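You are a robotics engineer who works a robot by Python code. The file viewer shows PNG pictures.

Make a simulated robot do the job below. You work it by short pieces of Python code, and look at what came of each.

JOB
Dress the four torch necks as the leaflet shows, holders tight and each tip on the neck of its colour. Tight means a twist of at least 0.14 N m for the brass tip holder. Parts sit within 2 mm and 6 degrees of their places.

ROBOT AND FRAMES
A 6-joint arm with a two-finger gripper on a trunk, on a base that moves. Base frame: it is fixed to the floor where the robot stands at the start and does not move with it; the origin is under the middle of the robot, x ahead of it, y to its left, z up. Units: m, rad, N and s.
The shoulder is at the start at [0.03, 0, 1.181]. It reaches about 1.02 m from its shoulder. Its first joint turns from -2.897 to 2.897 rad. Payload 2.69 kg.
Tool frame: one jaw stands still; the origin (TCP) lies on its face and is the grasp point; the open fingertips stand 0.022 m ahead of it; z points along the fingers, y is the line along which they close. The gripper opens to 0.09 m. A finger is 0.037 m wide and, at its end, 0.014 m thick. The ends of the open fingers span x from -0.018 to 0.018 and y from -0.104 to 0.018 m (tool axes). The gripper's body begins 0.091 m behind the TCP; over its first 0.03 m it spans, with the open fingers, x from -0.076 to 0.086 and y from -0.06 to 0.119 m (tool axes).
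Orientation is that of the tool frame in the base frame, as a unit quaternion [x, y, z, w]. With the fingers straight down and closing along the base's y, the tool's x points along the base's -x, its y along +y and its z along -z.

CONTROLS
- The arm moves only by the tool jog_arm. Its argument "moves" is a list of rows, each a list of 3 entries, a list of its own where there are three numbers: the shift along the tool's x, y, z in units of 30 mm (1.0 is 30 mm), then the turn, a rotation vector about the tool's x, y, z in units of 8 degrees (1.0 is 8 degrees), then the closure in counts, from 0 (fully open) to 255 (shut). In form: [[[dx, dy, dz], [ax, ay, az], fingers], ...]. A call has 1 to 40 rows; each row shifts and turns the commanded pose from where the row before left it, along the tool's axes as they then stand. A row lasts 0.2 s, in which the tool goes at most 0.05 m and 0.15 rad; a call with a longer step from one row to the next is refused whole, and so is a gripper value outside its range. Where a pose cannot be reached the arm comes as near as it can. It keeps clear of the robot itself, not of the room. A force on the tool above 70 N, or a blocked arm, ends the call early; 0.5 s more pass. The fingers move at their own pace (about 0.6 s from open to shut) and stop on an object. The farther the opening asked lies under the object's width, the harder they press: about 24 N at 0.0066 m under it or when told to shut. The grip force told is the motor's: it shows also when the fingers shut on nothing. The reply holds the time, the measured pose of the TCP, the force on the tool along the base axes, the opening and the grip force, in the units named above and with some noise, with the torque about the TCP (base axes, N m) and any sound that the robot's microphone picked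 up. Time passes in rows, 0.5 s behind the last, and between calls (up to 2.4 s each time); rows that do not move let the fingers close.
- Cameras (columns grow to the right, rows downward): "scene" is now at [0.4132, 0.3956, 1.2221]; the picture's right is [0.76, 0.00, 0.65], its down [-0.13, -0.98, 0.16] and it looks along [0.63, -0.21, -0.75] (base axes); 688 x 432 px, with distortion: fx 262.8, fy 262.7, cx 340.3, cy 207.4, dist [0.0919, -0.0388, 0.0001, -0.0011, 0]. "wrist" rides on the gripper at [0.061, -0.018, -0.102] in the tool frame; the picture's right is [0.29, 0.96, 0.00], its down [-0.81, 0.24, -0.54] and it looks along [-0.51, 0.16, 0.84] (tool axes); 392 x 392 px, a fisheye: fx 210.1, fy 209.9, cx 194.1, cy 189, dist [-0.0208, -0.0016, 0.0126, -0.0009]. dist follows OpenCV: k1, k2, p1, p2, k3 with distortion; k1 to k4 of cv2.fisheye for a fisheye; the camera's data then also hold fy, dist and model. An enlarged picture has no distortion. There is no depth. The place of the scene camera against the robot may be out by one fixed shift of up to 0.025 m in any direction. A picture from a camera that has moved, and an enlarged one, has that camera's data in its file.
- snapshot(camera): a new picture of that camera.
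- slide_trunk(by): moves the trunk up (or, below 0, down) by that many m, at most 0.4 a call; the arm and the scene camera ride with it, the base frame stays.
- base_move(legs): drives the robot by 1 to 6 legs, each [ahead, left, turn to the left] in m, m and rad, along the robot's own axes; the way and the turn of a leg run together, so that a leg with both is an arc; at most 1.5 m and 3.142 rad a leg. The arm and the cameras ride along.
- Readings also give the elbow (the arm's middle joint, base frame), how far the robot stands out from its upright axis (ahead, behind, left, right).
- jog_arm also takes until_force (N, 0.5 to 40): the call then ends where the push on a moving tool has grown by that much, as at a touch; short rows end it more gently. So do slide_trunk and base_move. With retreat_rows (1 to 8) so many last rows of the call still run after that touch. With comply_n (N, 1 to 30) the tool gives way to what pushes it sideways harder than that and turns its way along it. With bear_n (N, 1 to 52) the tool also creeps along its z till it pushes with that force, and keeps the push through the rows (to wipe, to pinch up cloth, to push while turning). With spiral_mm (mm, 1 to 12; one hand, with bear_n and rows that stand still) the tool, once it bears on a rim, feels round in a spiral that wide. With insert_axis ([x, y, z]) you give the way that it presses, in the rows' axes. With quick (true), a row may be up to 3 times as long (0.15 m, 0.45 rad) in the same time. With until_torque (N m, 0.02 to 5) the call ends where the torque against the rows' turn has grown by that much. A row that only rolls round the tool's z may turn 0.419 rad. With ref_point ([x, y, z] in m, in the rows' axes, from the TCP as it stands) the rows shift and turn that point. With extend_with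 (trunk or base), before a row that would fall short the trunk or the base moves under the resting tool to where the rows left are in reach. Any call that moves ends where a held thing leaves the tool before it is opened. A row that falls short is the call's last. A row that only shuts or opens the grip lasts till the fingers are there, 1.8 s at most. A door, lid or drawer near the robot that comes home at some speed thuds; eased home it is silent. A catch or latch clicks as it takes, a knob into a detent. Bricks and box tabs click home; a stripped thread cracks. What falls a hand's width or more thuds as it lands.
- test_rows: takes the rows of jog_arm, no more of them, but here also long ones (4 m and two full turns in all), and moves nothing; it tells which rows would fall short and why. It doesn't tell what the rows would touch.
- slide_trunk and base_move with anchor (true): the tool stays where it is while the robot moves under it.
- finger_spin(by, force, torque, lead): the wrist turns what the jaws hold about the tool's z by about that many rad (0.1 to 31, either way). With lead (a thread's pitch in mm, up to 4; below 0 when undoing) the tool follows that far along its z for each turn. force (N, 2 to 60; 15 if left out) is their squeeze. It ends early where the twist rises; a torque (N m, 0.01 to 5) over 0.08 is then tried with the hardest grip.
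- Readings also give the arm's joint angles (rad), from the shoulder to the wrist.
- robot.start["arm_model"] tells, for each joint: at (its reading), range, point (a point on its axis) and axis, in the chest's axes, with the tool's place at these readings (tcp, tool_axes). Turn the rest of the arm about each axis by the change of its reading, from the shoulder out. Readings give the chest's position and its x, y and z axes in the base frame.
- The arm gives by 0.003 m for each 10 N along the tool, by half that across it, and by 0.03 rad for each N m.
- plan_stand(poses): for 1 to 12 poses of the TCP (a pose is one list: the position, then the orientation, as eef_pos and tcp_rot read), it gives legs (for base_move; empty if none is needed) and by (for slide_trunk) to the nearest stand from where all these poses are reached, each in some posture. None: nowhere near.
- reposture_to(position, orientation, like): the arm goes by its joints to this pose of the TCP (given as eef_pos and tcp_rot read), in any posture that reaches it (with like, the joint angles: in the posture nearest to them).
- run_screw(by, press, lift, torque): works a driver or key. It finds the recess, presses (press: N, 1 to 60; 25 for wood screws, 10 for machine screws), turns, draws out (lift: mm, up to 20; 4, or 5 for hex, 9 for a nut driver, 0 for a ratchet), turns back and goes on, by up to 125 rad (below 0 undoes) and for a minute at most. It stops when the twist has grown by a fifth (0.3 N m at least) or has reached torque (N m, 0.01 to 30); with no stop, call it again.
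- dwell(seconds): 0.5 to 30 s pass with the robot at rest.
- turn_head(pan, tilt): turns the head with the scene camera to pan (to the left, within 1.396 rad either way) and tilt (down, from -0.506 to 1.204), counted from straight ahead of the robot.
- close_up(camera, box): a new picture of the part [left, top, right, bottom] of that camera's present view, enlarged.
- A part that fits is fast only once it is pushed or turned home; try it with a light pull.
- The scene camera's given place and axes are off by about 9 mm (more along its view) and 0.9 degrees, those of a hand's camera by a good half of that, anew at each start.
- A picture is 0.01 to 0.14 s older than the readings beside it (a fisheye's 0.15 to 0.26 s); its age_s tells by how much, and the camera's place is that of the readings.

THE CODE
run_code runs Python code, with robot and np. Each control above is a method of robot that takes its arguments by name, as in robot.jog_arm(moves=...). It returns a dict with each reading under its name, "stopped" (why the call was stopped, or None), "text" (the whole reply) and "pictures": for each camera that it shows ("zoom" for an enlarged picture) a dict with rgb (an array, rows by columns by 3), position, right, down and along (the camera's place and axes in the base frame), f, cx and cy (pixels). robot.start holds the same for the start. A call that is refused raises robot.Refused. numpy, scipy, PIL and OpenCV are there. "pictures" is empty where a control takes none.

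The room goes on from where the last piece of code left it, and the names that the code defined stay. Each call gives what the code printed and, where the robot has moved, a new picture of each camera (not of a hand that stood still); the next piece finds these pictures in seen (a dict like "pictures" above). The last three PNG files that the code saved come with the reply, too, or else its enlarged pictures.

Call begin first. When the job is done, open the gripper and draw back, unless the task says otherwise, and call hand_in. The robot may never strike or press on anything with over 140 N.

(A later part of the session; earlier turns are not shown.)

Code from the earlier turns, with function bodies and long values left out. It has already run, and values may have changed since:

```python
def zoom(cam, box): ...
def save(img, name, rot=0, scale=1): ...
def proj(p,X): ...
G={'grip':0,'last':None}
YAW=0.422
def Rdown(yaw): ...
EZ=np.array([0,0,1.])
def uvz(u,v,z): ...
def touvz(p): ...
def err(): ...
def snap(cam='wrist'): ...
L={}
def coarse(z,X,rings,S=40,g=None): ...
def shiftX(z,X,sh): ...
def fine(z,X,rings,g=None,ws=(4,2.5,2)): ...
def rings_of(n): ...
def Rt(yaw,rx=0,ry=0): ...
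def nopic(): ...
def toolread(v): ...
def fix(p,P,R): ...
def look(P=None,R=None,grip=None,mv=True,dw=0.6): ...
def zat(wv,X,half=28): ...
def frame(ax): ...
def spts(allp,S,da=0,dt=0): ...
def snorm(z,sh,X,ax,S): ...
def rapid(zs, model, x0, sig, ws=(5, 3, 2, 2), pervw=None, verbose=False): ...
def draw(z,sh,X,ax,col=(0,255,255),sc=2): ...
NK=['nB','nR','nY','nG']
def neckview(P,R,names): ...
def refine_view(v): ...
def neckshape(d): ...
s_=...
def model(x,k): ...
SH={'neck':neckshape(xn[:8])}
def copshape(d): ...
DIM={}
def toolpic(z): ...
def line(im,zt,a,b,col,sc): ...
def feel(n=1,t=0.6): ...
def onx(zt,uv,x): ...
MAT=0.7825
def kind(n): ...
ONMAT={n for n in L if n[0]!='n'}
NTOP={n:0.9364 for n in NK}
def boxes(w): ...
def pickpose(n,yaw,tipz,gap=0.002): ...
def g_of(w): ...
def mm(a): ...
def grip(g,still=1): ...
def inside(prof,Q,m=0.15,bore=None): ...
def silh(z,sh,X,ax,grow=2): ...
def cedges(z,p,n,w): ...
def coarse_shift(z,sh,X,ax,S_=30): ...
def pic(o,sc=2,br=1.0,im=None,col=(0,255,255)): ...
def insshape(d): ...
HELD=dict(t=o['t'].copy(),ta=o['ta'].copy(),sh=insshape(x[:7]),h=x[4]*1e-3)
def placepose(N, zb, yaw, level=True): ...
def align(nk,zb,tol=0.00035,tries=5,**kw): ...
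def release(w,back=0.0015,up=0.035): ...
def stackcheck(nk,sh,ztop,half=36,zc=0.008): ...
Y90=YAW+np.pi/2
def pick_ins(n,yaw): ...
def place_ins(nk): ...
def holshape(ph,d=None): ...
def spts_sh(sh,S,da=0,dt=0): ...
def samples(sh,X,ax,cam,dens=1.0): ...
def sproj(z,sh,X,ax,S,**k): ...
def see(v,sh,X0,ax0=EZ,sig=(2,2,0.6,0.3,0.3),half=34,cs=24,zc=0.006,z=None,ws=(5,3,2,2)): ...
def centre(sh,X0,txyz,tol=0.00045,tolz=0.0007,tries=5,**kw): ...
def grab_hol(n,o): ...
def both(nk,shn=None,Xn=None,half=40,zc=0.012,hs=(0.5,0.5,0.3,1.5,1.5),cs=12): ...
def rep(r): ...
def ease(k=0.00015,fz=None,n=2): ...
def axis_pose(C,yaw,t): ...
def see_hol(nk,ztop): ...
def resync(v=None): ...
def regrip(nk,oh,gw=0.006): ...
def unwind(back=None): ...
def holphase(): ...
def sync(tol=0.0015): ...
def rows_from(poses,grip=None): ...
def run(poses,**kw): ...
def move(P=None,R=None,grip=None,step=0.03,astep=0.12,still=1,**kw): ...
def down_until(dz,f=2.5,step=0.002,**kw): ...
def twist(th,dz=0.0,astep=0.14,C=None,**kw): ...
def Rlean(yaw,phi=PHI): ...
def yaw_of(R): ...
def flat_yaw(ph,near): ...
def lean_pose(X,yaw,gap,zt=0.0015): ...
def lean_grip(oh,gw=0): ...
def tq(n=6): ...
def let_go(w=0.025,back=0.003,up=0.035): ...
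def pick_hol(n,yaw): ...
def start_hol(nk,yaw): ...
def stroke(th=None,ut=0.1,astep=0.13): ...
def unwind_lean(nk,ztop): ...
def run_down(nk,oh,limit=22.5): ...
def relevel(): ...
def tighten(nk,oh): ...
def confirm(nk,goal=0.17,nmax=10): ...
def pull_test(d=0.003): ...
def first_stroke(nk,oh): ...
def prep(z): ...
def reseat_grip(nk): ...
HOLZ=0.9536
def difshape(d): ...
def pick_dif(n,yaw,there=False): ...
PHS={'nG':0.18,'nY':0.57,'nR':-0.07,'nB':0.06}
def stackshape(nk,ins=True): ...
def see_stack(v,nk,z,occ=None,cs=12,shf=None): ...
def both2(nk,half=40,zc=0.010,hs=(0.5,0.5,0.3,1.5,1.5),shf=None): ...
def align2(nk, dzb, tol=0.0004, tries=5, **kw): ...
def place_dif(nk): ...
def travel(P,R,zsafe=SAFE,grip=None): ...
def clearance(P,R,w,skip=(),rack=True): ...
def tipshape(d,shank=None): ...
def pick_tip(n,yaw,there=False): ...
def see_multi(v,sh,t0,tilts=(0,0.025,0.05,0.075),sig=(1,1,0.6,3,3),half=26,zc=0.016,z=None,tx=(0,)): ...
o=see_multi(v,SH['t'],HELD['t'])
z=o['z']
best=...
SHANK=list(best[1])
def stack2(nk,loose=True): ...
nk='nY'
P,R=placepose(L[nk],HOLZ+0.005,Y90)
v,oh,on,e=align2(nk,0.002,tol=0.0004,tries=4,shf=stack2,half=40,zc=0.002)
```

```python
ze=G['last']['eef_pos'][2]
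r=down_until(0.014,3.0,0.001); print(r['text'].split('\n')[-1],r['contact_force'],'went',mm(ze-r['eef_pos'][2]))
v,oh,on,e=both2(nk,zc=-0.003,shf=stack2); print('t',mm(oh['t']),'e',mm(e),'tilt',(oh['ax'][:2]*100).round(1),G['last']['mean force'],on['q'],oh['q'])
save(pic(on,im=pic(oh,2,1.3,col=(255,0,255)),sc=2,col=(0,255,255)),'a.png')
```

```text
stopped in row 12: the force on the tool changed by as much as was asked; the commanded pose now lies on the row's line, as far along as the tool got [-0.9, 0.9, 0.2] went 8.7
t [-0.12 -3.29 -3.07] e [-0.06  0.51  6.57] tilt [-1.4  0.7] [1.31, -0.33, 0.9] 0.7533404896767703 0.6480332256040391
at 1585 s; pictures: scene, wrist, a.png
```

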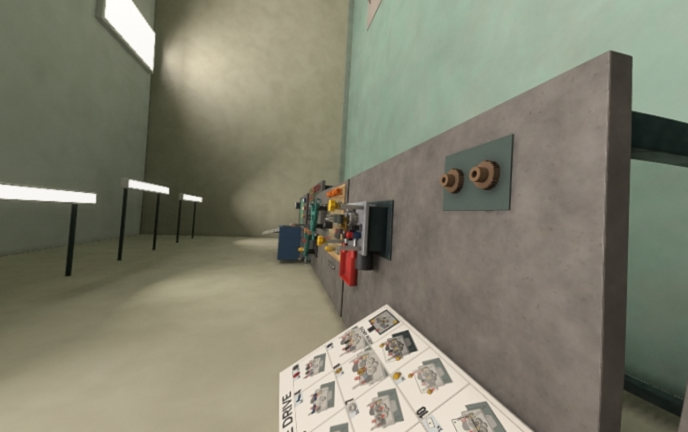

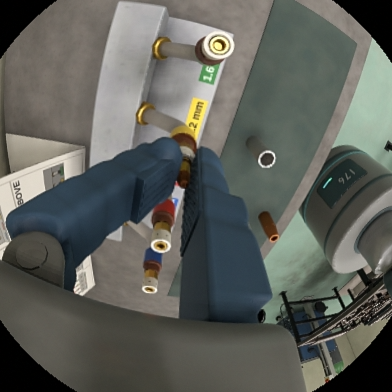

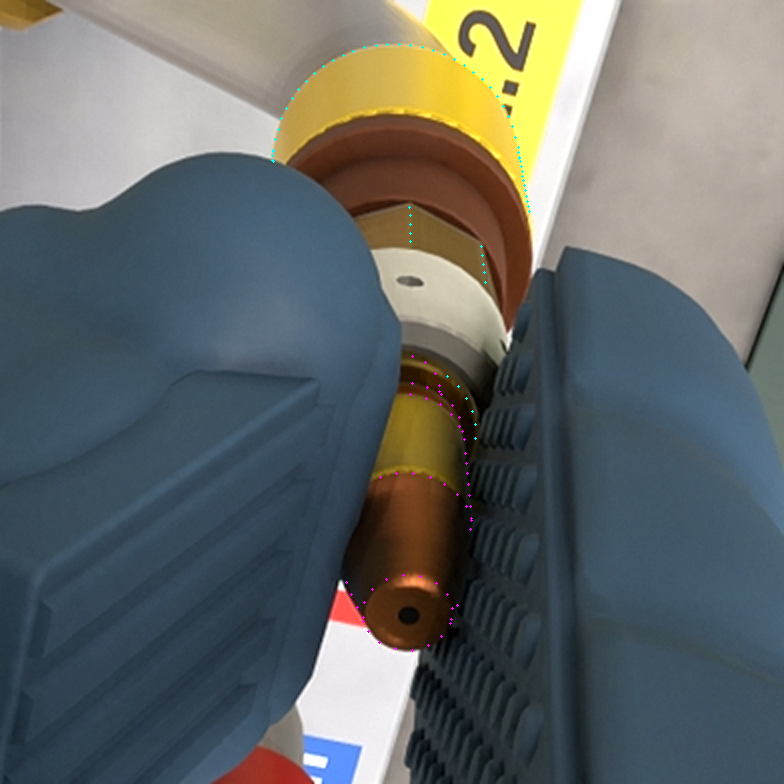

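```python
r=down_until(0.008,10.0,0.001); print(r['text'])
v,oh,on,e=both2(nk,zc=-0.003,shf=stack2); print('t',mm(oh['t']),'e',mm(e),'tilt',(oh['ax'][:2]*100).round(1),G['last']['mean force'],on['q'],oh['q'],'holder top in tool',mm(on['t']))
save(pic(on,im=pic(oh,2,1.3,col=(255,0,255)),sc=2,col=(0,255,255))[150:700,200:650],'a.png')
```

```text
time_s: 1587.0
eef_pos: [0.7955, 0.1306, 0.9777]
tcp_rot: [0.838, -0.545, -0.01, 0.023]
contact_force: [0.8, 0.3, 1.4]
torque: [0.01, -0.01, 0.03]
gripper_width: 0.0071
grasp_force: 17.7
joint angles: [-0.26, 0.501, 0.0, 1.501, -0.017, 1.185, -1.719]
elbow: [0.4565, 0.0441, 1.3372]
joints allow a turn about the tool's z of: [4.712, -1.222]
trunk travel left (down, up): [-0.07, 0.47]
robot x, y, heading: [0.2045, -0.014, 0.004]
stands out: [0.661, 0.27, 0.27, 0.27]
chest position: [0.2076, -0.0132, 1.0]
chest axes: [[1.0, 0.0001, -0.0031], [-0.0001, 1.0, -0.0007], [0.0031, 0.0007, 1.0]]
head pan, tilt: [1.347, 0.002]
stopped in row 6: the force on the tool changed by as much as was asked; the commanded pose now lies on the row's line, as far along as the tool got
t [-0.12 -3.24 -3.08] e [-0.45  0.51  5.97] tilt [-1.1  0.9] [0.47, 0.18, 1.23] 0.7780999349873493 0.6964530300707897 holder top in tool [-0.59 -4.61 23.7 ]
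at 1588 s; pictures: scene, wrist, a.png
```

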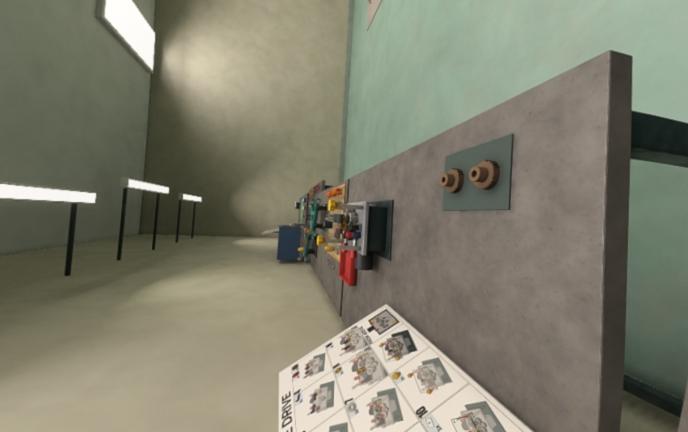

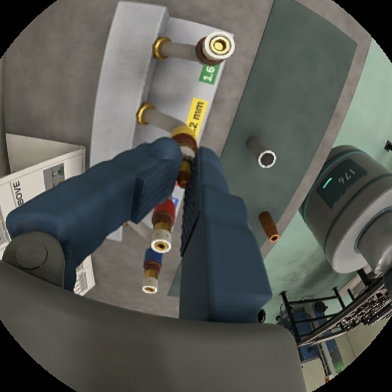

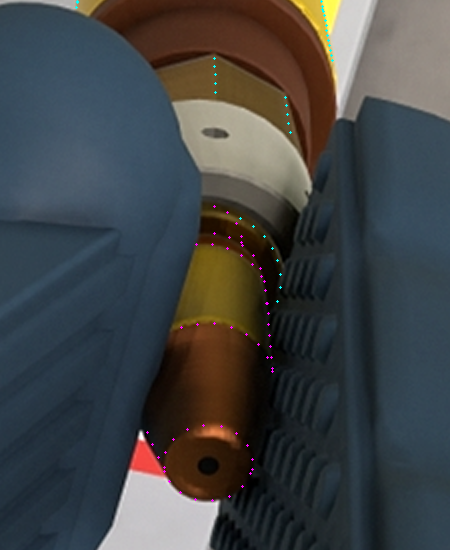

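```python
p0,f0,_=feel(2); print(p0,f0)
for i in range(3):
    move(G['P']+[0,0,0.001],step=0.001); p,f,_=feel(2); print(mm(p-p0),f)
v,oh,on,e=both2(nk,zc=-0.003,shf=stack2); print('t',mm(oh['t']),'e',mm(e),'holder top in tool',mm(on['t']))
for i in range(7):
    move(G['P']-[0,0,0.001],step=0.001); p,f,_=feel(2); print(mm(p-p0),f,mm(G['P'][2]))
    if f[2]>9: break
v,oh,on,e=both2(nk,zc=-0.003,shf=stack2); print('t',mm(oh['t']),'e',mm(e),'holder top in tool',mm(on['t']))
nopic()
```

```text
[0.7953 0.1306 0.9777] [0.11  0.15  1.025]
[0.2 0.1 0.6] [ 0.1   0.11 -0.17]
[-0.55 -0.1   1.7 ] [ 0.015  0.01  -0.14 ]
[-2.3 -0.6  0.5] [-0.425 -0.225 -0.095]
t [-0.16 -3.25 -3.08] e [-0.41  0.35  4.77] holder top in tool [-0.31 -4.65 24.9 ]
[-2.7  -1.    0.05] [ 0.365  0.56  -0.23 ] 979.72
[ 0.1 -1.2  1.2] [-0.23  0.03 -0.11] 978.71
[ 0.2 -1.2  0.8] [-1.045  0.065 -0.01 ] 977.71
[ 0.3  -0.4  -1.35] [-1.32 -0.09  2.23] 976.7
[ 0.35 -0.4  -1.4 ] [-1.32  -0.38   3.645] 975.7
[ 0.4 -0.4 -1.4] [-1.645 -0.2    5.665] 974.7
[ 0.4  -0.35 -1.4 ] [-0.54  -1.875  7.695] 973.69
t [-0.14 -3.53 -3.06] e [-0.4   0.35  6.82] holder top in tool [-0.38 -4.35 22.89]
at 1607 s; pictures: scene, wrist, a.png
```

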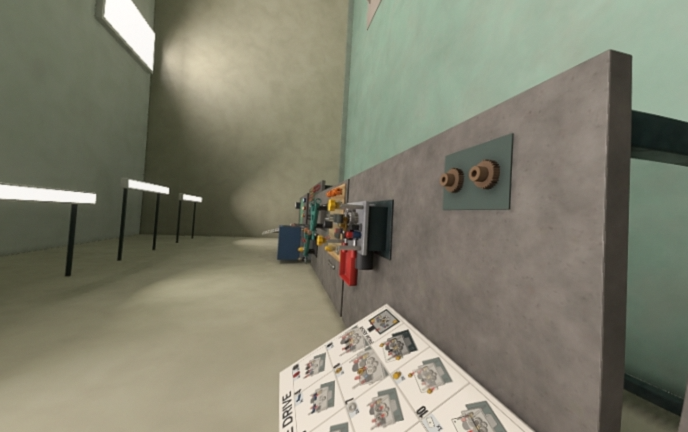

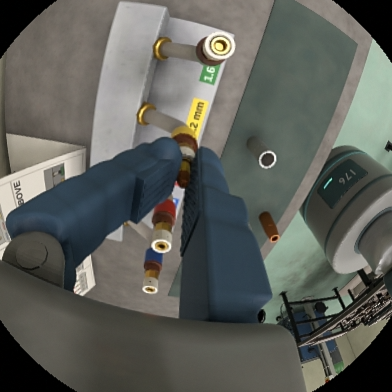

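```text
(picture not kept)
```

```python
move(G['P']+[0,0,0.003],step=0.001); print(feel(1))
let_go(w=0.02,back=0.0025,up=0.045); NTOP[nk]=0.979; sync()
def side_view(nk,ztarget,yaw=YAW,ry=-0.55,dist=0.075,half=34):
    # wrist camera looks from the robot's side; the fingers stand beside and above the stack
    R=Rt(yaw,0,ry); X=np.r_[L[nk][:2],ztarget]; P=X-R@np.array([0.0,-0.035,dist])
    return P,R
P,R=side_view(nk,0.96); print(touvz(P),clearance(P,R,0.09))
pts=[(x_,y_,0.022) for x_ in(-0.018,0.018) for y_ in(0.018,-0.104)]; print([touvz(P+R@np.array(p_)).round(3) for p_ in pts])
print([touvz(P+R@np.array(p_)).round(3) for p_ in [(0.086,0,-0.091),(0.17,0.11,-0.09)]])
nopic()
```

```text
(array([0.7957, 0.1302, 0.9763]), array([1.12, 0.85, 3.21]), array([ 0.03, -0.05, -0.02]))
[ 0.7423 -0.1715  1.0239] (0.043, 'nY', 0)
[array([ 0.769, -0.153,  1.015]), array([ 0.769, -0.275,  1.015]), array([ 0.738, -0.153,  0.996]), array([ 0.738, -0.275,  0.996])]
[array([ 0.621, -0.171,  1.057]), array([ 0.55 , -0.061,  1.012])]
at 1614 s; pictures: scene, wrist, a.png
```

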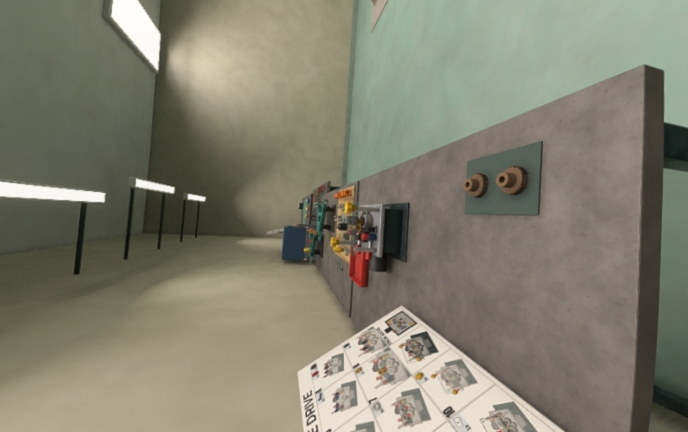

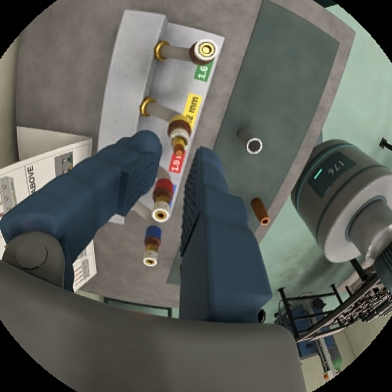

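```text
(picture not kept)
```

```python
def head_view_pose(vv,z=0.87): return uvz(0.52,vv-0.115,z),Rdown(YAW)
P,R=head_view_pose(-0.2); travel(P+[0,0,0.15],R,zsafe=1.03,grip=g_of(0.02))
r=robot.turn_head(pan=-1.38,tilt=0.0); print(r['stopped'])
move(P+[0,0,0.05],step=0.02); r=move(P,step=0.005,still=0,until_force=5); print(r['stopped']); robot.dwell(seconds=0.6)
s=snap('scene'); print(touvz(s['position'])); c=proj(s,np.r_[L['nY'][:2],0.95])[0]; print(c)
z=zoom('scene',[max(0,c[0]-110),c[1]-70,max(0,c[0]-110)+220,c[1]+70]); save(z['rgb'],'a.png',1,1.5)
```

```text
None
None
[ 0.645  -0.1988  1.0086]
[282.2388 220.3236]
at 1626 s; pictures: scene, wrist, a.png
```

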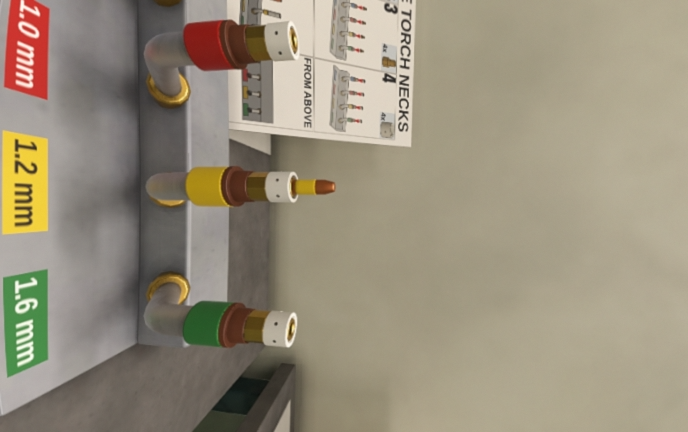

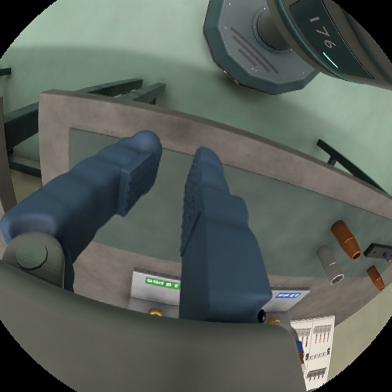

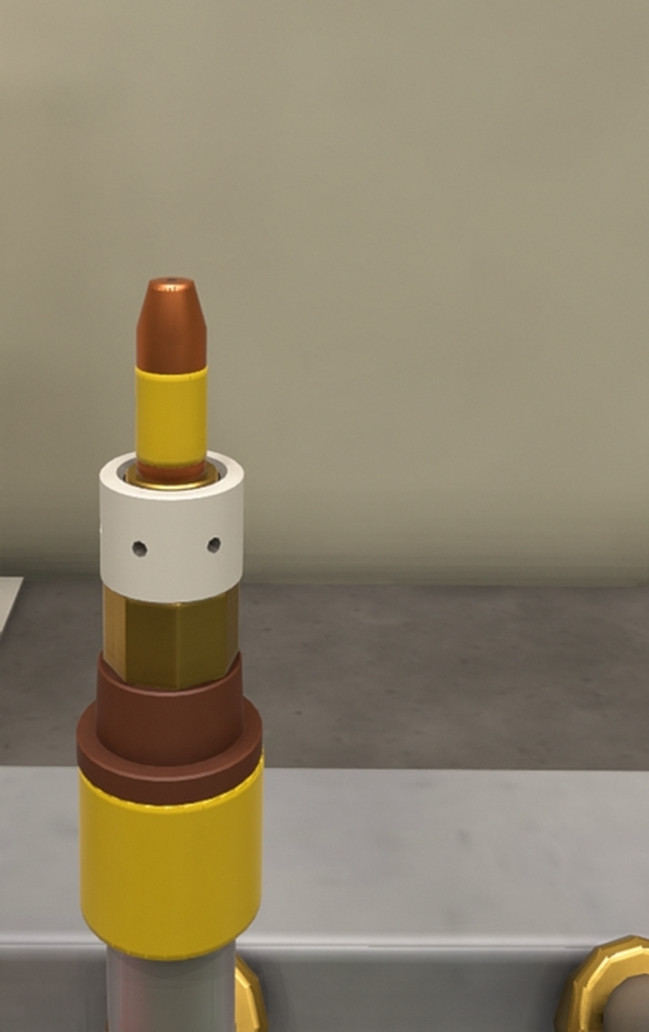

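```python
z=zoom('scene',[240,152,350,222]); a=np.rot90(z['rgb'])
ims=[a]
for box in ([200,5,310,75],[200,292,310,362]): ims.append(np.rot90(zoom('scene',box)['rgb']))
save(np.hstack(ims),'a.png',0,1.2)
```

```text
at 1626 s; pictures: a.png
```

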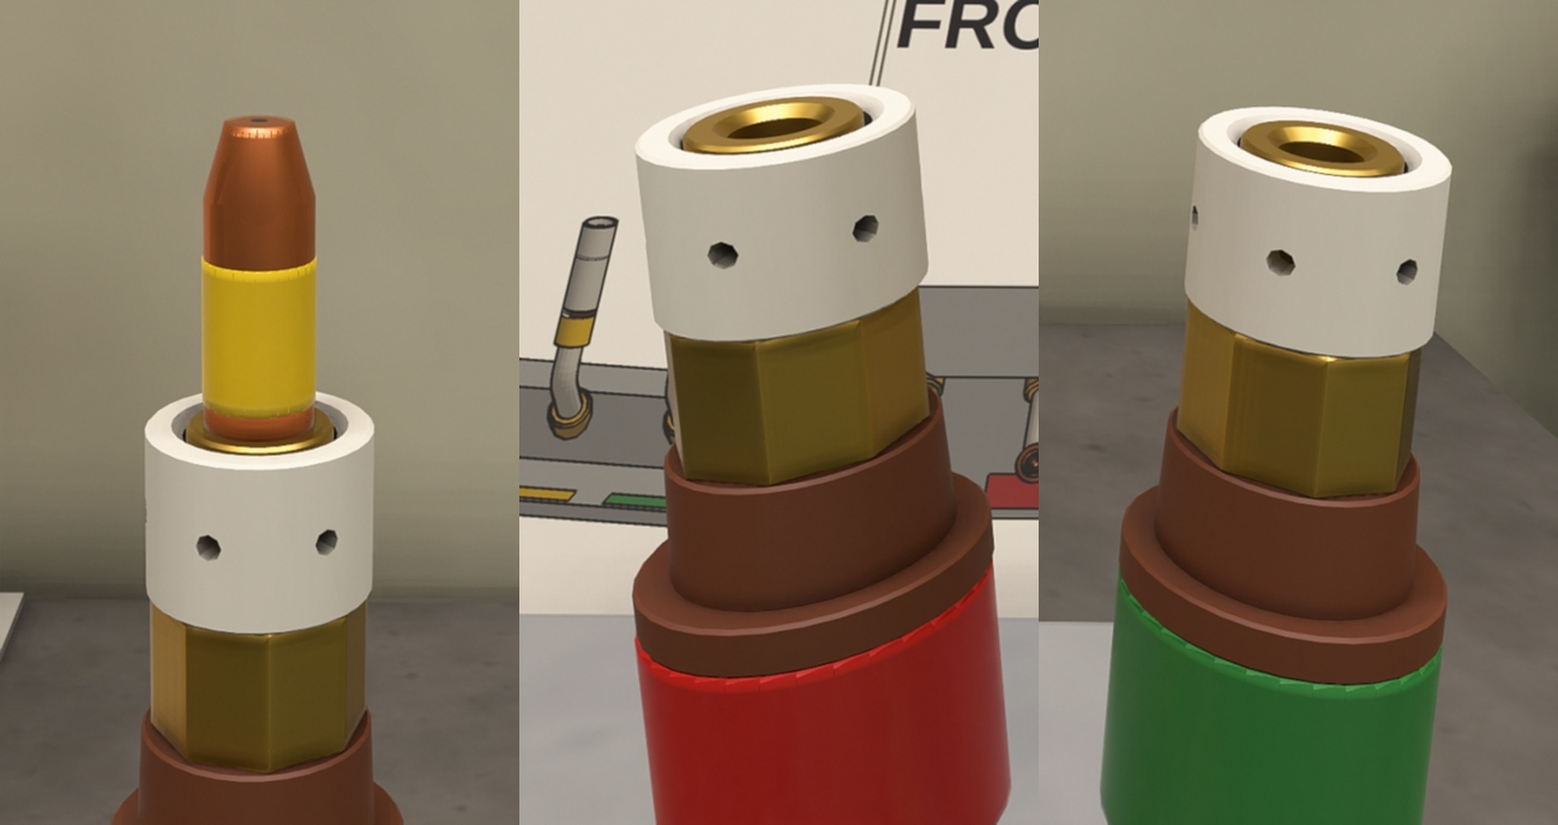

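```python
move(G['P']+[0,0,0.16],step=0.025); r=robot.turn_head(pan=1.35,tilt=0.0); print(r['stopped'],r['head pan, tilt']); G['last']=r
def best_yaw(n,tipz,w,gap=0.003,rng=range(-70,135,5),rack=False,cap=0.018):
    cand=[(clearance(*pickpose(n,YAW+np.deg2rad(d),tipz,gap),w,[n],rack=rack),d) for d in rng]
    c,d=max(cand,key=lambda c:(min(c[0][0],cap),-abs(c[1]-60))); print('  yaw',d,c); assert c[0]>0.008
    return YAW+np.deg2rad(d)
def pick_tip(n):
    yaw=best_yaw(n,0.7965,0.019); Pp,Rp=pickpose(n,yaw,0.7965,gap=0.003)
    travel(Pp+[0,0,0.032],Rp,grip=g_of(0.019),zsafe=1.04)
    shb=tipshape(DIM['t'])
    v=sync(); o=see(v,shb,L[n],half=26,zc=0.012,cs=36); print('  above',mm(o['t']),round(o['q'],2),mm(o['X']-L[n])); assert np.linalg.norm(o['X']-L[n])<0.003 and o['q']>0.45
    r=move(G['P']+G['R']@(o['t']-[0,-0.0075,0.0]),step=0.004,still=0,until_force=3); assert not r['stopped']
    v,o=centre(shb,o['X'],np.array([0,-0.0049,-0.0020]),tol=0.0005,tolz=0.0006,tries=5,half=26,zc=0.012,cs=12)
    grip(g_of(0.0125)); r=grip(g_of(0.005)); print('  grip',r['gripper_width'],r['grasp_force'],r['contact_force'])
    p,f,t=feel(1)
    if np.hypot(*f[:2])>1.5: move(G['P']+np.r_[f[:2]*0.00015,0],step=0.003)
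    r=move(G['P']+[0,0,0.025],step=0.002,still=0,until_force=7); assert not r['stopped']
    v=look(mv=False); o=see_multi(v,SH['t'],np.array([o['t'][0],-0.0034,o['t'][2]-0.0003])); print('  held',mm(o['t']),o['ta'],round(o['q'],2),o['sd'].round(2),v['w'])
    ONMAT.discard(n); HELD.update(t=o['t'].copy(),ta=o['ta'].copy(),sh=SH['t'],h=SHANK[1]*1e-3)
    return o
def place_tip(nk):
    P,R=placepose(L[nk],HOLZ+0.005,Y90); travel(P,R,zsafe=1.04); sync()
    v,oh,on,e=align2(nk,0.002,tol=0.00045,tries=5,shf=stack2,half=40,zc=0.002)
    if np.hypot(*e[:2])>0.00045: move(G['P']+np.r_[e[:2]*0.5,0],step=0.004)
    ze=G['last']['eef_pos'][2]
    r=down_until(0.015,3.5,0.001); print('  down',bool(r['stopped']),r['contact_force'],'went',mm(ze-r['eef_pos'][2]))
    v,oh,on,e=both2(nk,zc=-0.003,shf=stack2); print('  t',mm(oh['t']),'e',mm(e),'tilt',(oh['ax'][:2]*100).round(1),G['last']['mean force'],round(on['q'],2))
    a=pic(on,im=pic(oh,1,1.3,col=(255,0,255)),sc=1,col=(0,255,255)); ok=e[2]>0.0052
    if ok: let_go(w=0.02,back=0.0025,up=0.045); NTOP[nk]=0.979
    return a,ok
o=pick_tip('tB'); a=pic(o,2,1.5); save(a,'a.png')
```

```text
None [1.349, 0.002]
  yaw 60 (0.0183, 'tG', 0)
  sync [ 1.32 -0.35 -2.78]
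  above [ 1.52 -6.28 28.15] 0.62 [-0.09 -1.85  0.57]
  centre [ 0.88 -8.08  0.08] q 0.62 F [-0.19, -0.24, -0.06]
  centre [-0.56 -4.87 -2.47] q 0.71 F [-0.17, 0.02, -0.08]
  centre [-0.55 -4.84 -2.42] q 0.71 F [-0.06, -0.09, 0.4]
  centre [ 0.26 -5.06 -1.52] q 0.66 F [-0.12, 0.22, -0.05]
  grip 0.0077 17.7 [0.5, 0.3, 1.2]
  held [ 0.08 -3.14 -2.09] [ 0.0006  0.0661 -0.9978] 0.79 [0.05 0.27 0.47 0.28 0.42] 0.0084
at 1654 s; pictures: scene, wrist, a.png
```

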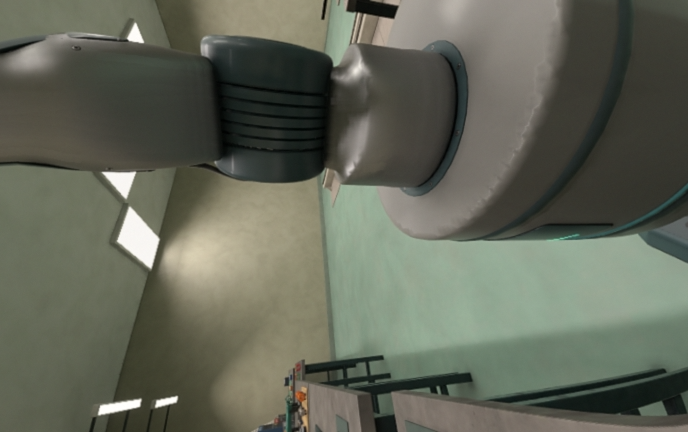

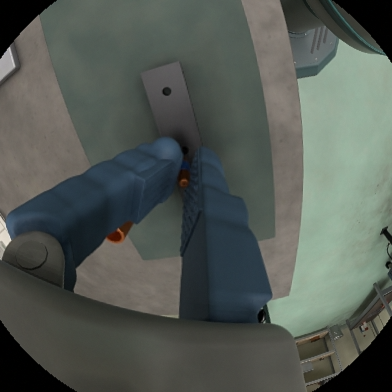

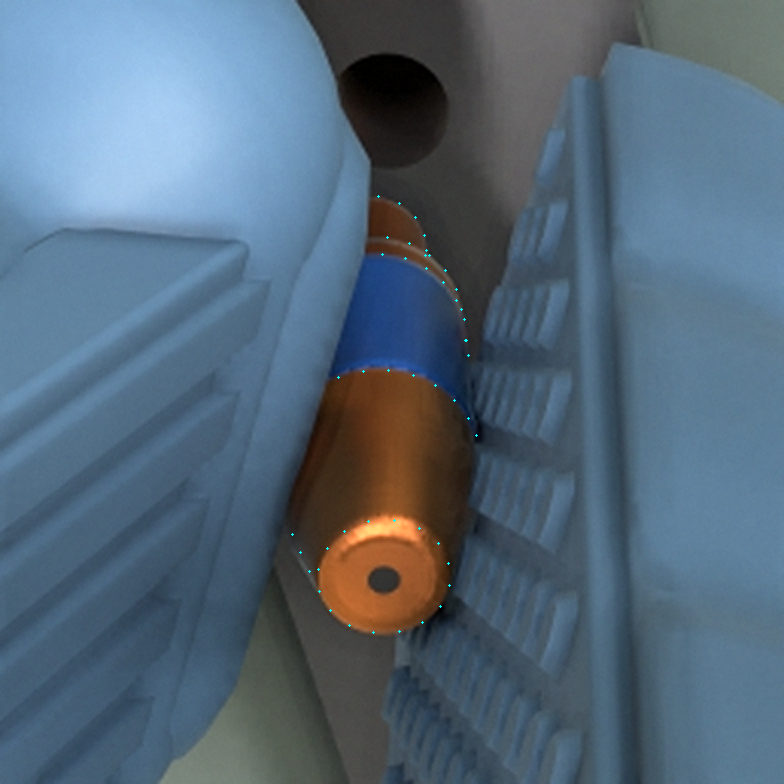

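```python
b,ok=place_tip('nB'); save(b,'a.png'); assert ok
o=pick_tip('tR'); save(np.hstack([b,pic(o,1,1.5)]),'a.png',0,1.4)
```

```text
align e [ 0.67 -1.01 -5.64] q 0.65 0.86 tilt [-0.4  0.1] map [-0.3  -0.76] F [0.03, -0.09, -0.28]
  align e [-0.75  0.05 -1.4 ] q 0.68 0.78 tilt [-0.5  0.3] map [-0.39 -0.61] F [0.33, 0.04, -0.05]
  align e [ 0.69  0.05 -2.34] q 0.66 0.79 tilt [-0.5  0.1] map [0.18 1.09] F [0.09, 0.05, -0.33]
  align e [-0.19  0.42 -1.6 ] q 0.64 0.73 tilt [-0.5  0.2] map [-0.16  0.07] F [-0.03, 0.13, -0.24]
  align e [ 0.26 -0.91 -1.4 ] q 0.67 0.8 tilt [-0.5  0.2] map [ 0.24 -0.4 ] F [0.36, 0.1, -0.03]
  down True [-0.8, -1.7, 1.7] went 1.8
  t [ 0.04 -3.19 -2.11] e [-0.32 -0.02  0.22] tilt [-0.5  0.6] [-0.46, -2.13, 1.36] 0.78
Traceback (most recent call last):
  File "code114", line 2, in <module>
    b,ok=place_tip('nB'); save(b,'a.png'); assert ok
                                                  ^^
AssertionError
at 1669 s; pictures: scene, wrist, a.png
```

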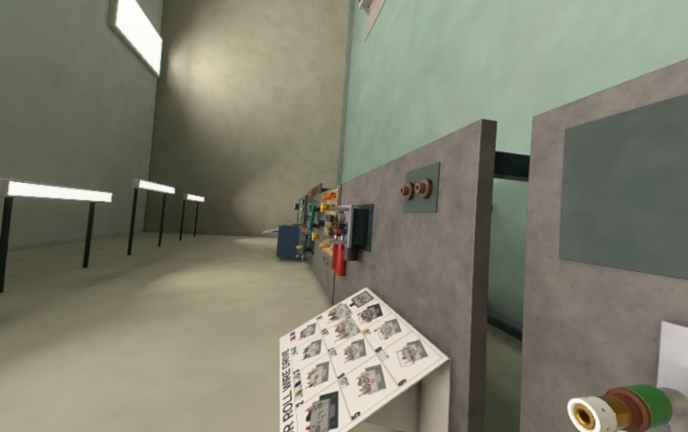

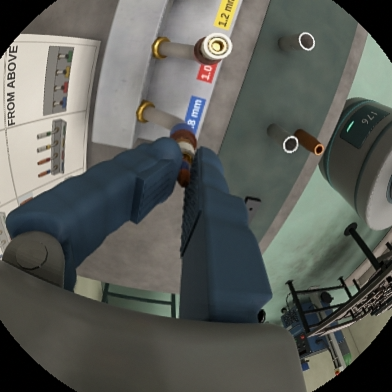

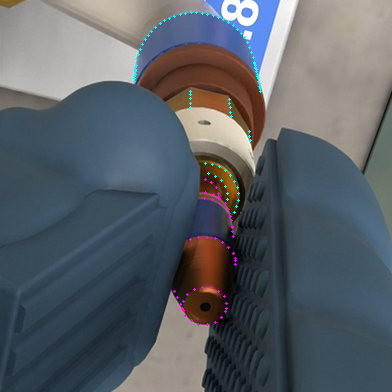

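```python
def insert_tip(nk,tries=4):
    for i in range(tries):
        v,oh,on,e=both2(nk,zc=-0.003,shf=stack2); f=np.array(G['last']['mean force'])
        print('  t',mm(oh['t']),'e',mm(e),'tilt',(oh['ax'][:2]*100).round(1),f,round(on['q'],2))
        if e[2]>0.0052 or i==tries-1: break
        d=np.clip(f[:2]*0.0002+e[:2]*0.4,-0.0007,0.0007); move(G['P']+np.r_[d,0],step=0.002)
        ze=G['last']['eef_pos'][2]; r=down_until(0.012,4.5,0.001); print('  down',bool(r['stopped']),r['contact_force'],'went',mm(ze-r['eef_pos'][2]))
    a=pic(on,im=pic(oh,1,1.3,col=(255,0,255)),sc=1,col=(0,255,255)); ok=e[2]>0.0052
    if ok: let_go(w=0.02,back=0.0025,up=0.045); NTOP[nk]=0.979
    return a,ok
def place_tip(nk):
    P,R=placepose(L[nk],HOLZ+0.005,Y90); travel(P,R,zsafe=1.04); sync()
    v,oh,on,e=align2(nk,0.002,tol=0.0005,tries=4,shf=stack2,half=40,zc=0.002)
    if np.hypot(*e[:2])>0.0005: move(G['P']+np.r_[e[:2]*0.5,0],step=0.004)
    ze=G['last']['eef_pos'][2]
    r=down_until(0.015,4.0,0.001); print('  down',bool(r['stopped']),r['contact_force'],'went',mm(ze-r['eef_pos'][2]))
    return insert_tip(nk)
b,ok=insert_tip('nB'); save(b,'a.png'); assert ok
o=pick_tip('tR'); save(np.hstack([b,pic(o,1,1.5)]),'a.png',0,1.4)
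```

```text
t [ 0.05 -3.19 -2.12] e [-0.32 -0.    0.21] tilt [-0.5  0.7] [-0.71 -1.51  1.17] 0.8
  down True [-0.6, -0.1, 0.0] went 0.2
  t [ 0.03 -3.22 -2.13] e [-0.14  0.22  0.19] tilt [-1.1  1.2] [ 0.37  0.16 -0.1 ] 0.8
  down True [0.0, -1.2, 2.6] went 6.6
  t [ 0.1  -3.59 -2.15] e [-0.52  0.66  6.01] tilt [0.1 2. ] [-0.11 -1.03  1.29] 0.82
  yaw 60 (0.0184, 'tG', 2)
  sync [ 0.46  1.15 -2.04]
  above [ 1.85 -7.04 29.08] 0.57 [-0.21 -0.85  0.54]
  centre [ 0.58 -7.75 -0.91] q 0.69 F [-0.41, -0.36, -0.19]
  centre [ 0.53 -5.12 -2.59] q 0.65 F [-0.23, -0.25, 0.08]
  centre [-0.84 -4.58 -1.12] q 0.6 F [0.06, 0.01, 0.09]
  centre [ 0.31 -4.94 -2.07] q 0.65 F [0.25, -0.05, -0.39]
  grip 0.0075 9.0 [-0.2, 0.5, 1.8]
  held [ 0.29 -3.49 -2.48] [ 0.0084  0.0457 -0.9989] 0.73 [0.05 0.27 0.46 0.25 0.39] 0.0075
at 1700 s; pictures: scene, wrist, a.png
```

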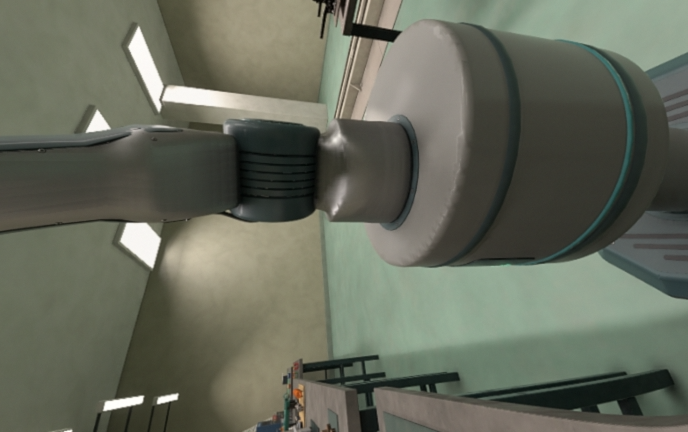

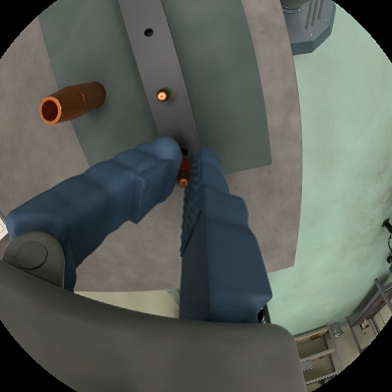

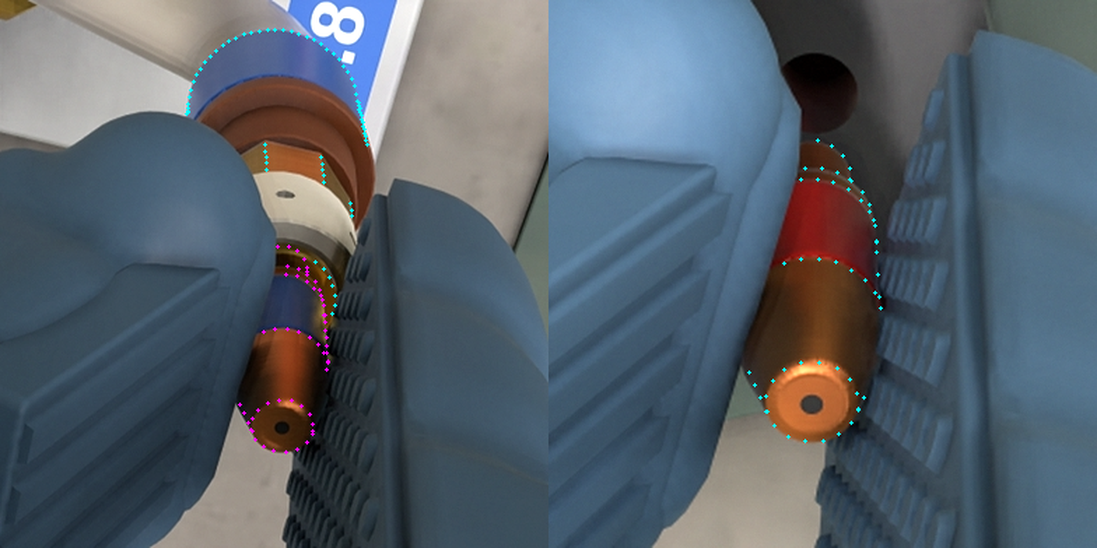

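```python
b,ok=place_tip('nR'); save(b,'a.png'); assert ok
o=pick_tip('tG'); save(np.hstack([b,pic(o,1,1.5)]),'a.png',0,1.4)
```

```text
align e [ 0.12 -0.23 -5.67] q 0.78 0.82 tilt [-0.7  0.6] map [ 0.16 -0.23] F [-0.12, 0.05, 0.04]
  align e [ 0.61  0.09 -2.63] q 0.65 0.82 tilt [-0.4  0.6] map [-0.17 -0.1 ] F [-0.21, -0.02, -0.21]
  align e [-0.28  0.63 -2.52] q 0.68 0.83 tilt [-0.5  0.5] map [-0.29  0.17] F [0.14, 0.07, -0.08]
  align e [-0.3   0.63 -2.51] q 0.71 0.84 tilt [-0.6  0.4] map [-0.3   0.17] F [0.08, -0.45, -0.13]
  down True [0.2, -0.7, -0.6] went 0.9
  t [ 0.2  -3.56 -2.56] e [-0.53  0.4   0.4 ] tilt [-0.6  2.3] [-0.34 -0.66 -0.52] 0.8
  down True [-1.3, -1.0, 1.2] went 7.8
  t [ 0.22 -3.6  -2.6 ] e [-0.55  0.55  6.81] tilt [-0.9  3.2] [-1.08 -1.42  1.57] 0.91
  yaw 15 (0.0187, 'cop1', 4)
  sync [-0.61  0.62 -1.71]
  above [ 1.16 -7.96 28.94] 0.76 [-1.28 -0.67  0.7 ]
  centre [ 0.28 -6.85 -0.98] q 0.76 F [0.01, -0.15, 0.1]
  centre [ 0.78 -5.23 -1.77] q 0.75 F [0.02, -0.1, 0.09]
  centre [-0.16 -5.36 -1.9 ] q 0.73 F [-0.03, 0.33, -0.12]
  grip 0.0077 8.4 [-1.2, 0.6, 0.9]
  held [-0.18 -3.68 -2.41] [ 0.0047  0.0451 -0.999 ] 0.75 [0.18 0.21 0.47 0.28 0.39] 0.0077
at 1742 s; pictures: scene, wrist, a.png
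```

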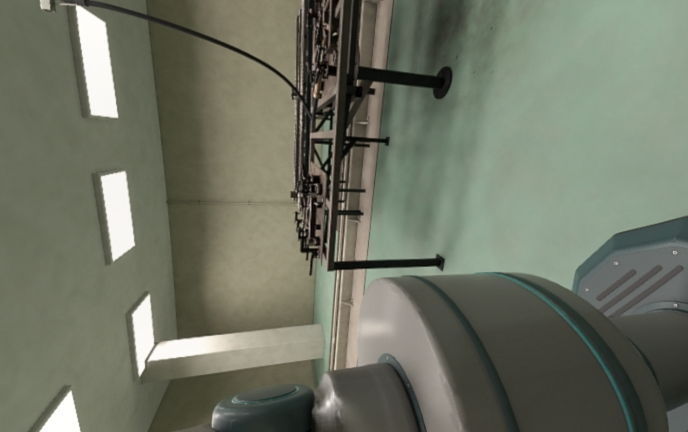

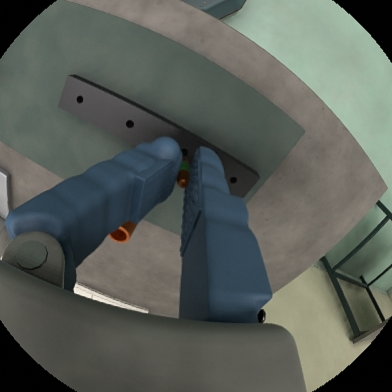

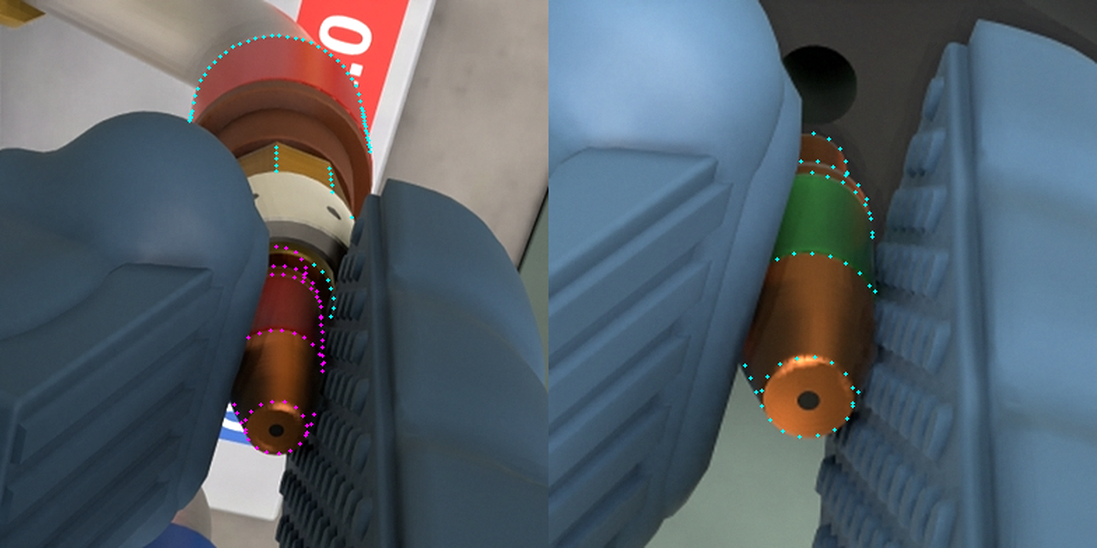

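```python
_both2=both2; BIAS=np.array([-0.00035,0.0004,0])
def both2(nk,**kw):
    v,oh,on,e=_both2(nk,**kw); return v,oh,on,e-BIAS
b,ok=place_tip('nG'); both2=_both2; save(b,'a.png'); assert ok
def side_check(vs=(-0.085,-0.255),z=0.87,box=(110,35),zc=0.95,rise=0.16):
    ims={}
    P,R=head_view_pose(vs[0],z); travel(np.r_[P[:2],1.05],R,zsafe=1.05,grip=g_of(0.02)); G['last']=robot.turn_head(pan=-1.38,tilt=0.0)
    move(P+[0,0,0.05],step=0.02); r=move(P,step=0.005,still=0,until_force=5); assert not r['stopped']
    for k in NK:
        P,R=head_view_pose(touvz(L[k])[1]+0.004,z); move(P,step=0.02); robot.dwell(seconds=0.6)
        s=snap('scene'); c=proj(s,np.r_[L[k][:2],zc])[0]+[-4,-26]
        ims[k]=zoom('scene',[c[0]-box[0]/2,c[1]-box[1],c[0]+box[0]/2,c[1]+box[1]])
    return ims
ims=side_check(vs=(-0.032,),box=(130,41),zc=0.958)
save(np.hstack([np.rot90(ims[k]['rgb'])[:,70:-70] for k in NK]),'a.png',0,1.2)
```

```text
sync [-0.72  0.13  2.2 ]
  align e [ 0.89 -0.45 -6.95] q 0.71 0.85 tilt [-0.7  0.2] map [-0.01  0.05] F [-0.37, -0.1, -0.24]
  align e [-0.04  0.38 -1.02] q 0.6 0.93 tilt [-0.6  0.4] map [0.37 0.4 ] F [0.2, 0.3, -0.03]
  down True [0.7, 0.3, 0.9] went 6.4
  t [-0.27 -3.88 -2.48] e [-0.43  0.58  5.28] tilt [-0.1  1.1] [0.42 0.38 0.9 ] 0.89
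at 1781 s; pictures: scene, wrist, a.png
```

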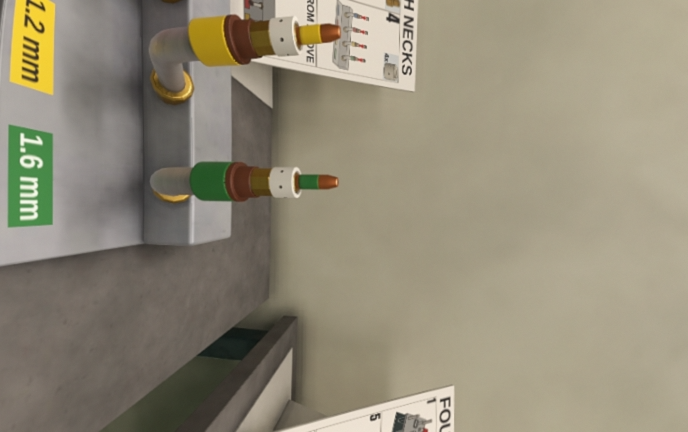

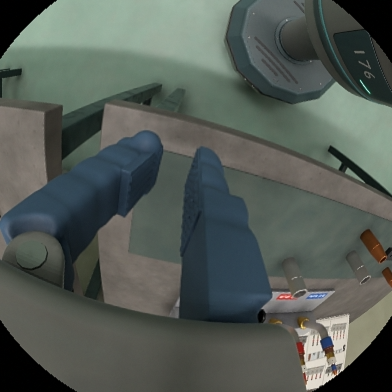

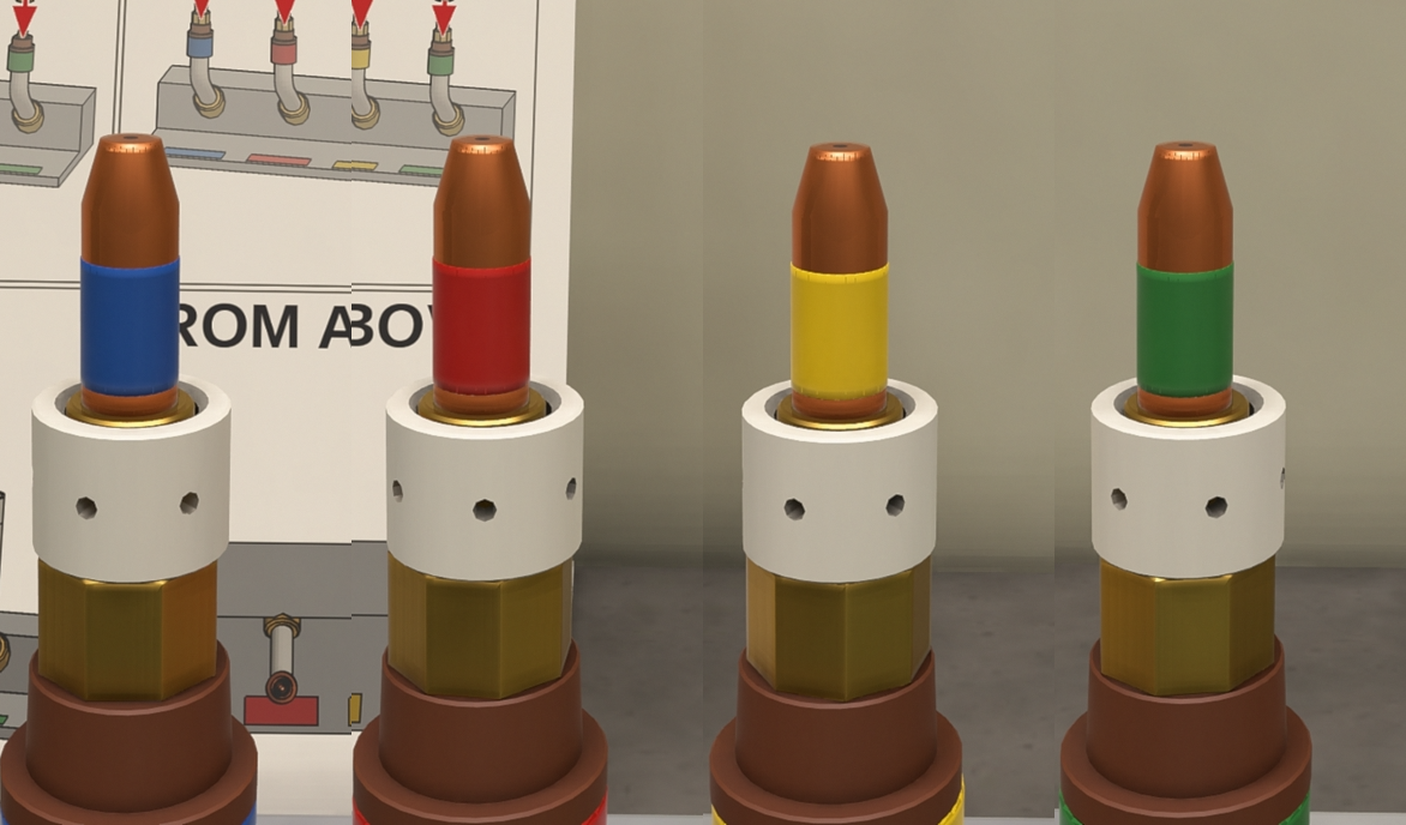

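```python
move(G['P']+[0,0,0.18],step=0.025); G['last']=robot.turn_head(pan=1.35,tilt=0.0); print(G['last']['head pan, tilt'])
def nozshape(d):
    rt,ri,hs,r,h=d
    return dict(prof=[(rt,0),(r,-hs),(r,-h)],rings=[0,2],sides=[(0,1),(1,2)],extra=[(ri,0)])
n='grey2'; yaw=best_yaw(n,MAT+0.012,0.036,rack=True,cap=0.03); Pp,Rp=pickpose(n,yaw,MAT+0.012,gap=0.004)
travel(Pp+[0,0,0.07],Rp,grip=g_of(0.05),zsafe=1.05); v=sync()
o=see(v,nozshape([12.5,10.4,28,12.5,64]),L[n],half=44,zc=0.028,cs=30); print(mm(o['t']),o['q'],mm(o['X']-L[n]))
z=o['z']
def m(x,k): return nozshape([x[0],x[1],28,x[2],x[3]]),o['X']+x[4:7]*1e-3,EZ
x,sd,q=rapid([z],m,[12.5,10.4,12.5,64,0,0,0],[.2,.3,.2,0.7,1,1,0.4],ws=(5,4,3,2)); print(x.round(2),sd.round(2),q)
DIM['gre']=[x[0],x[1],28,x[2],x[3]]; SH['gre']=nozshape(DIM['gre'])
o=see(v,SH['gre'],L[n],z=z,cs=30); save(pic(o,2,1.4,col=(255,0,0)),'a.png')
```

```text
[1.347, 0.002]
  yaw 80 (0.0355, 'nR', 6)
[ -0.17 -16.45  39.81] 0.8019401316573667 [ 0.12 -0.28 -0.8 ]
[12.3  10.32 12.59 63.45  0.01  0.21 -0.11] [0.04 0.04 0.05 0.39 0.04 0.15 0.38] 0.8858605711884892
at 1794 s; pictures: scene, wrist, a.png
```

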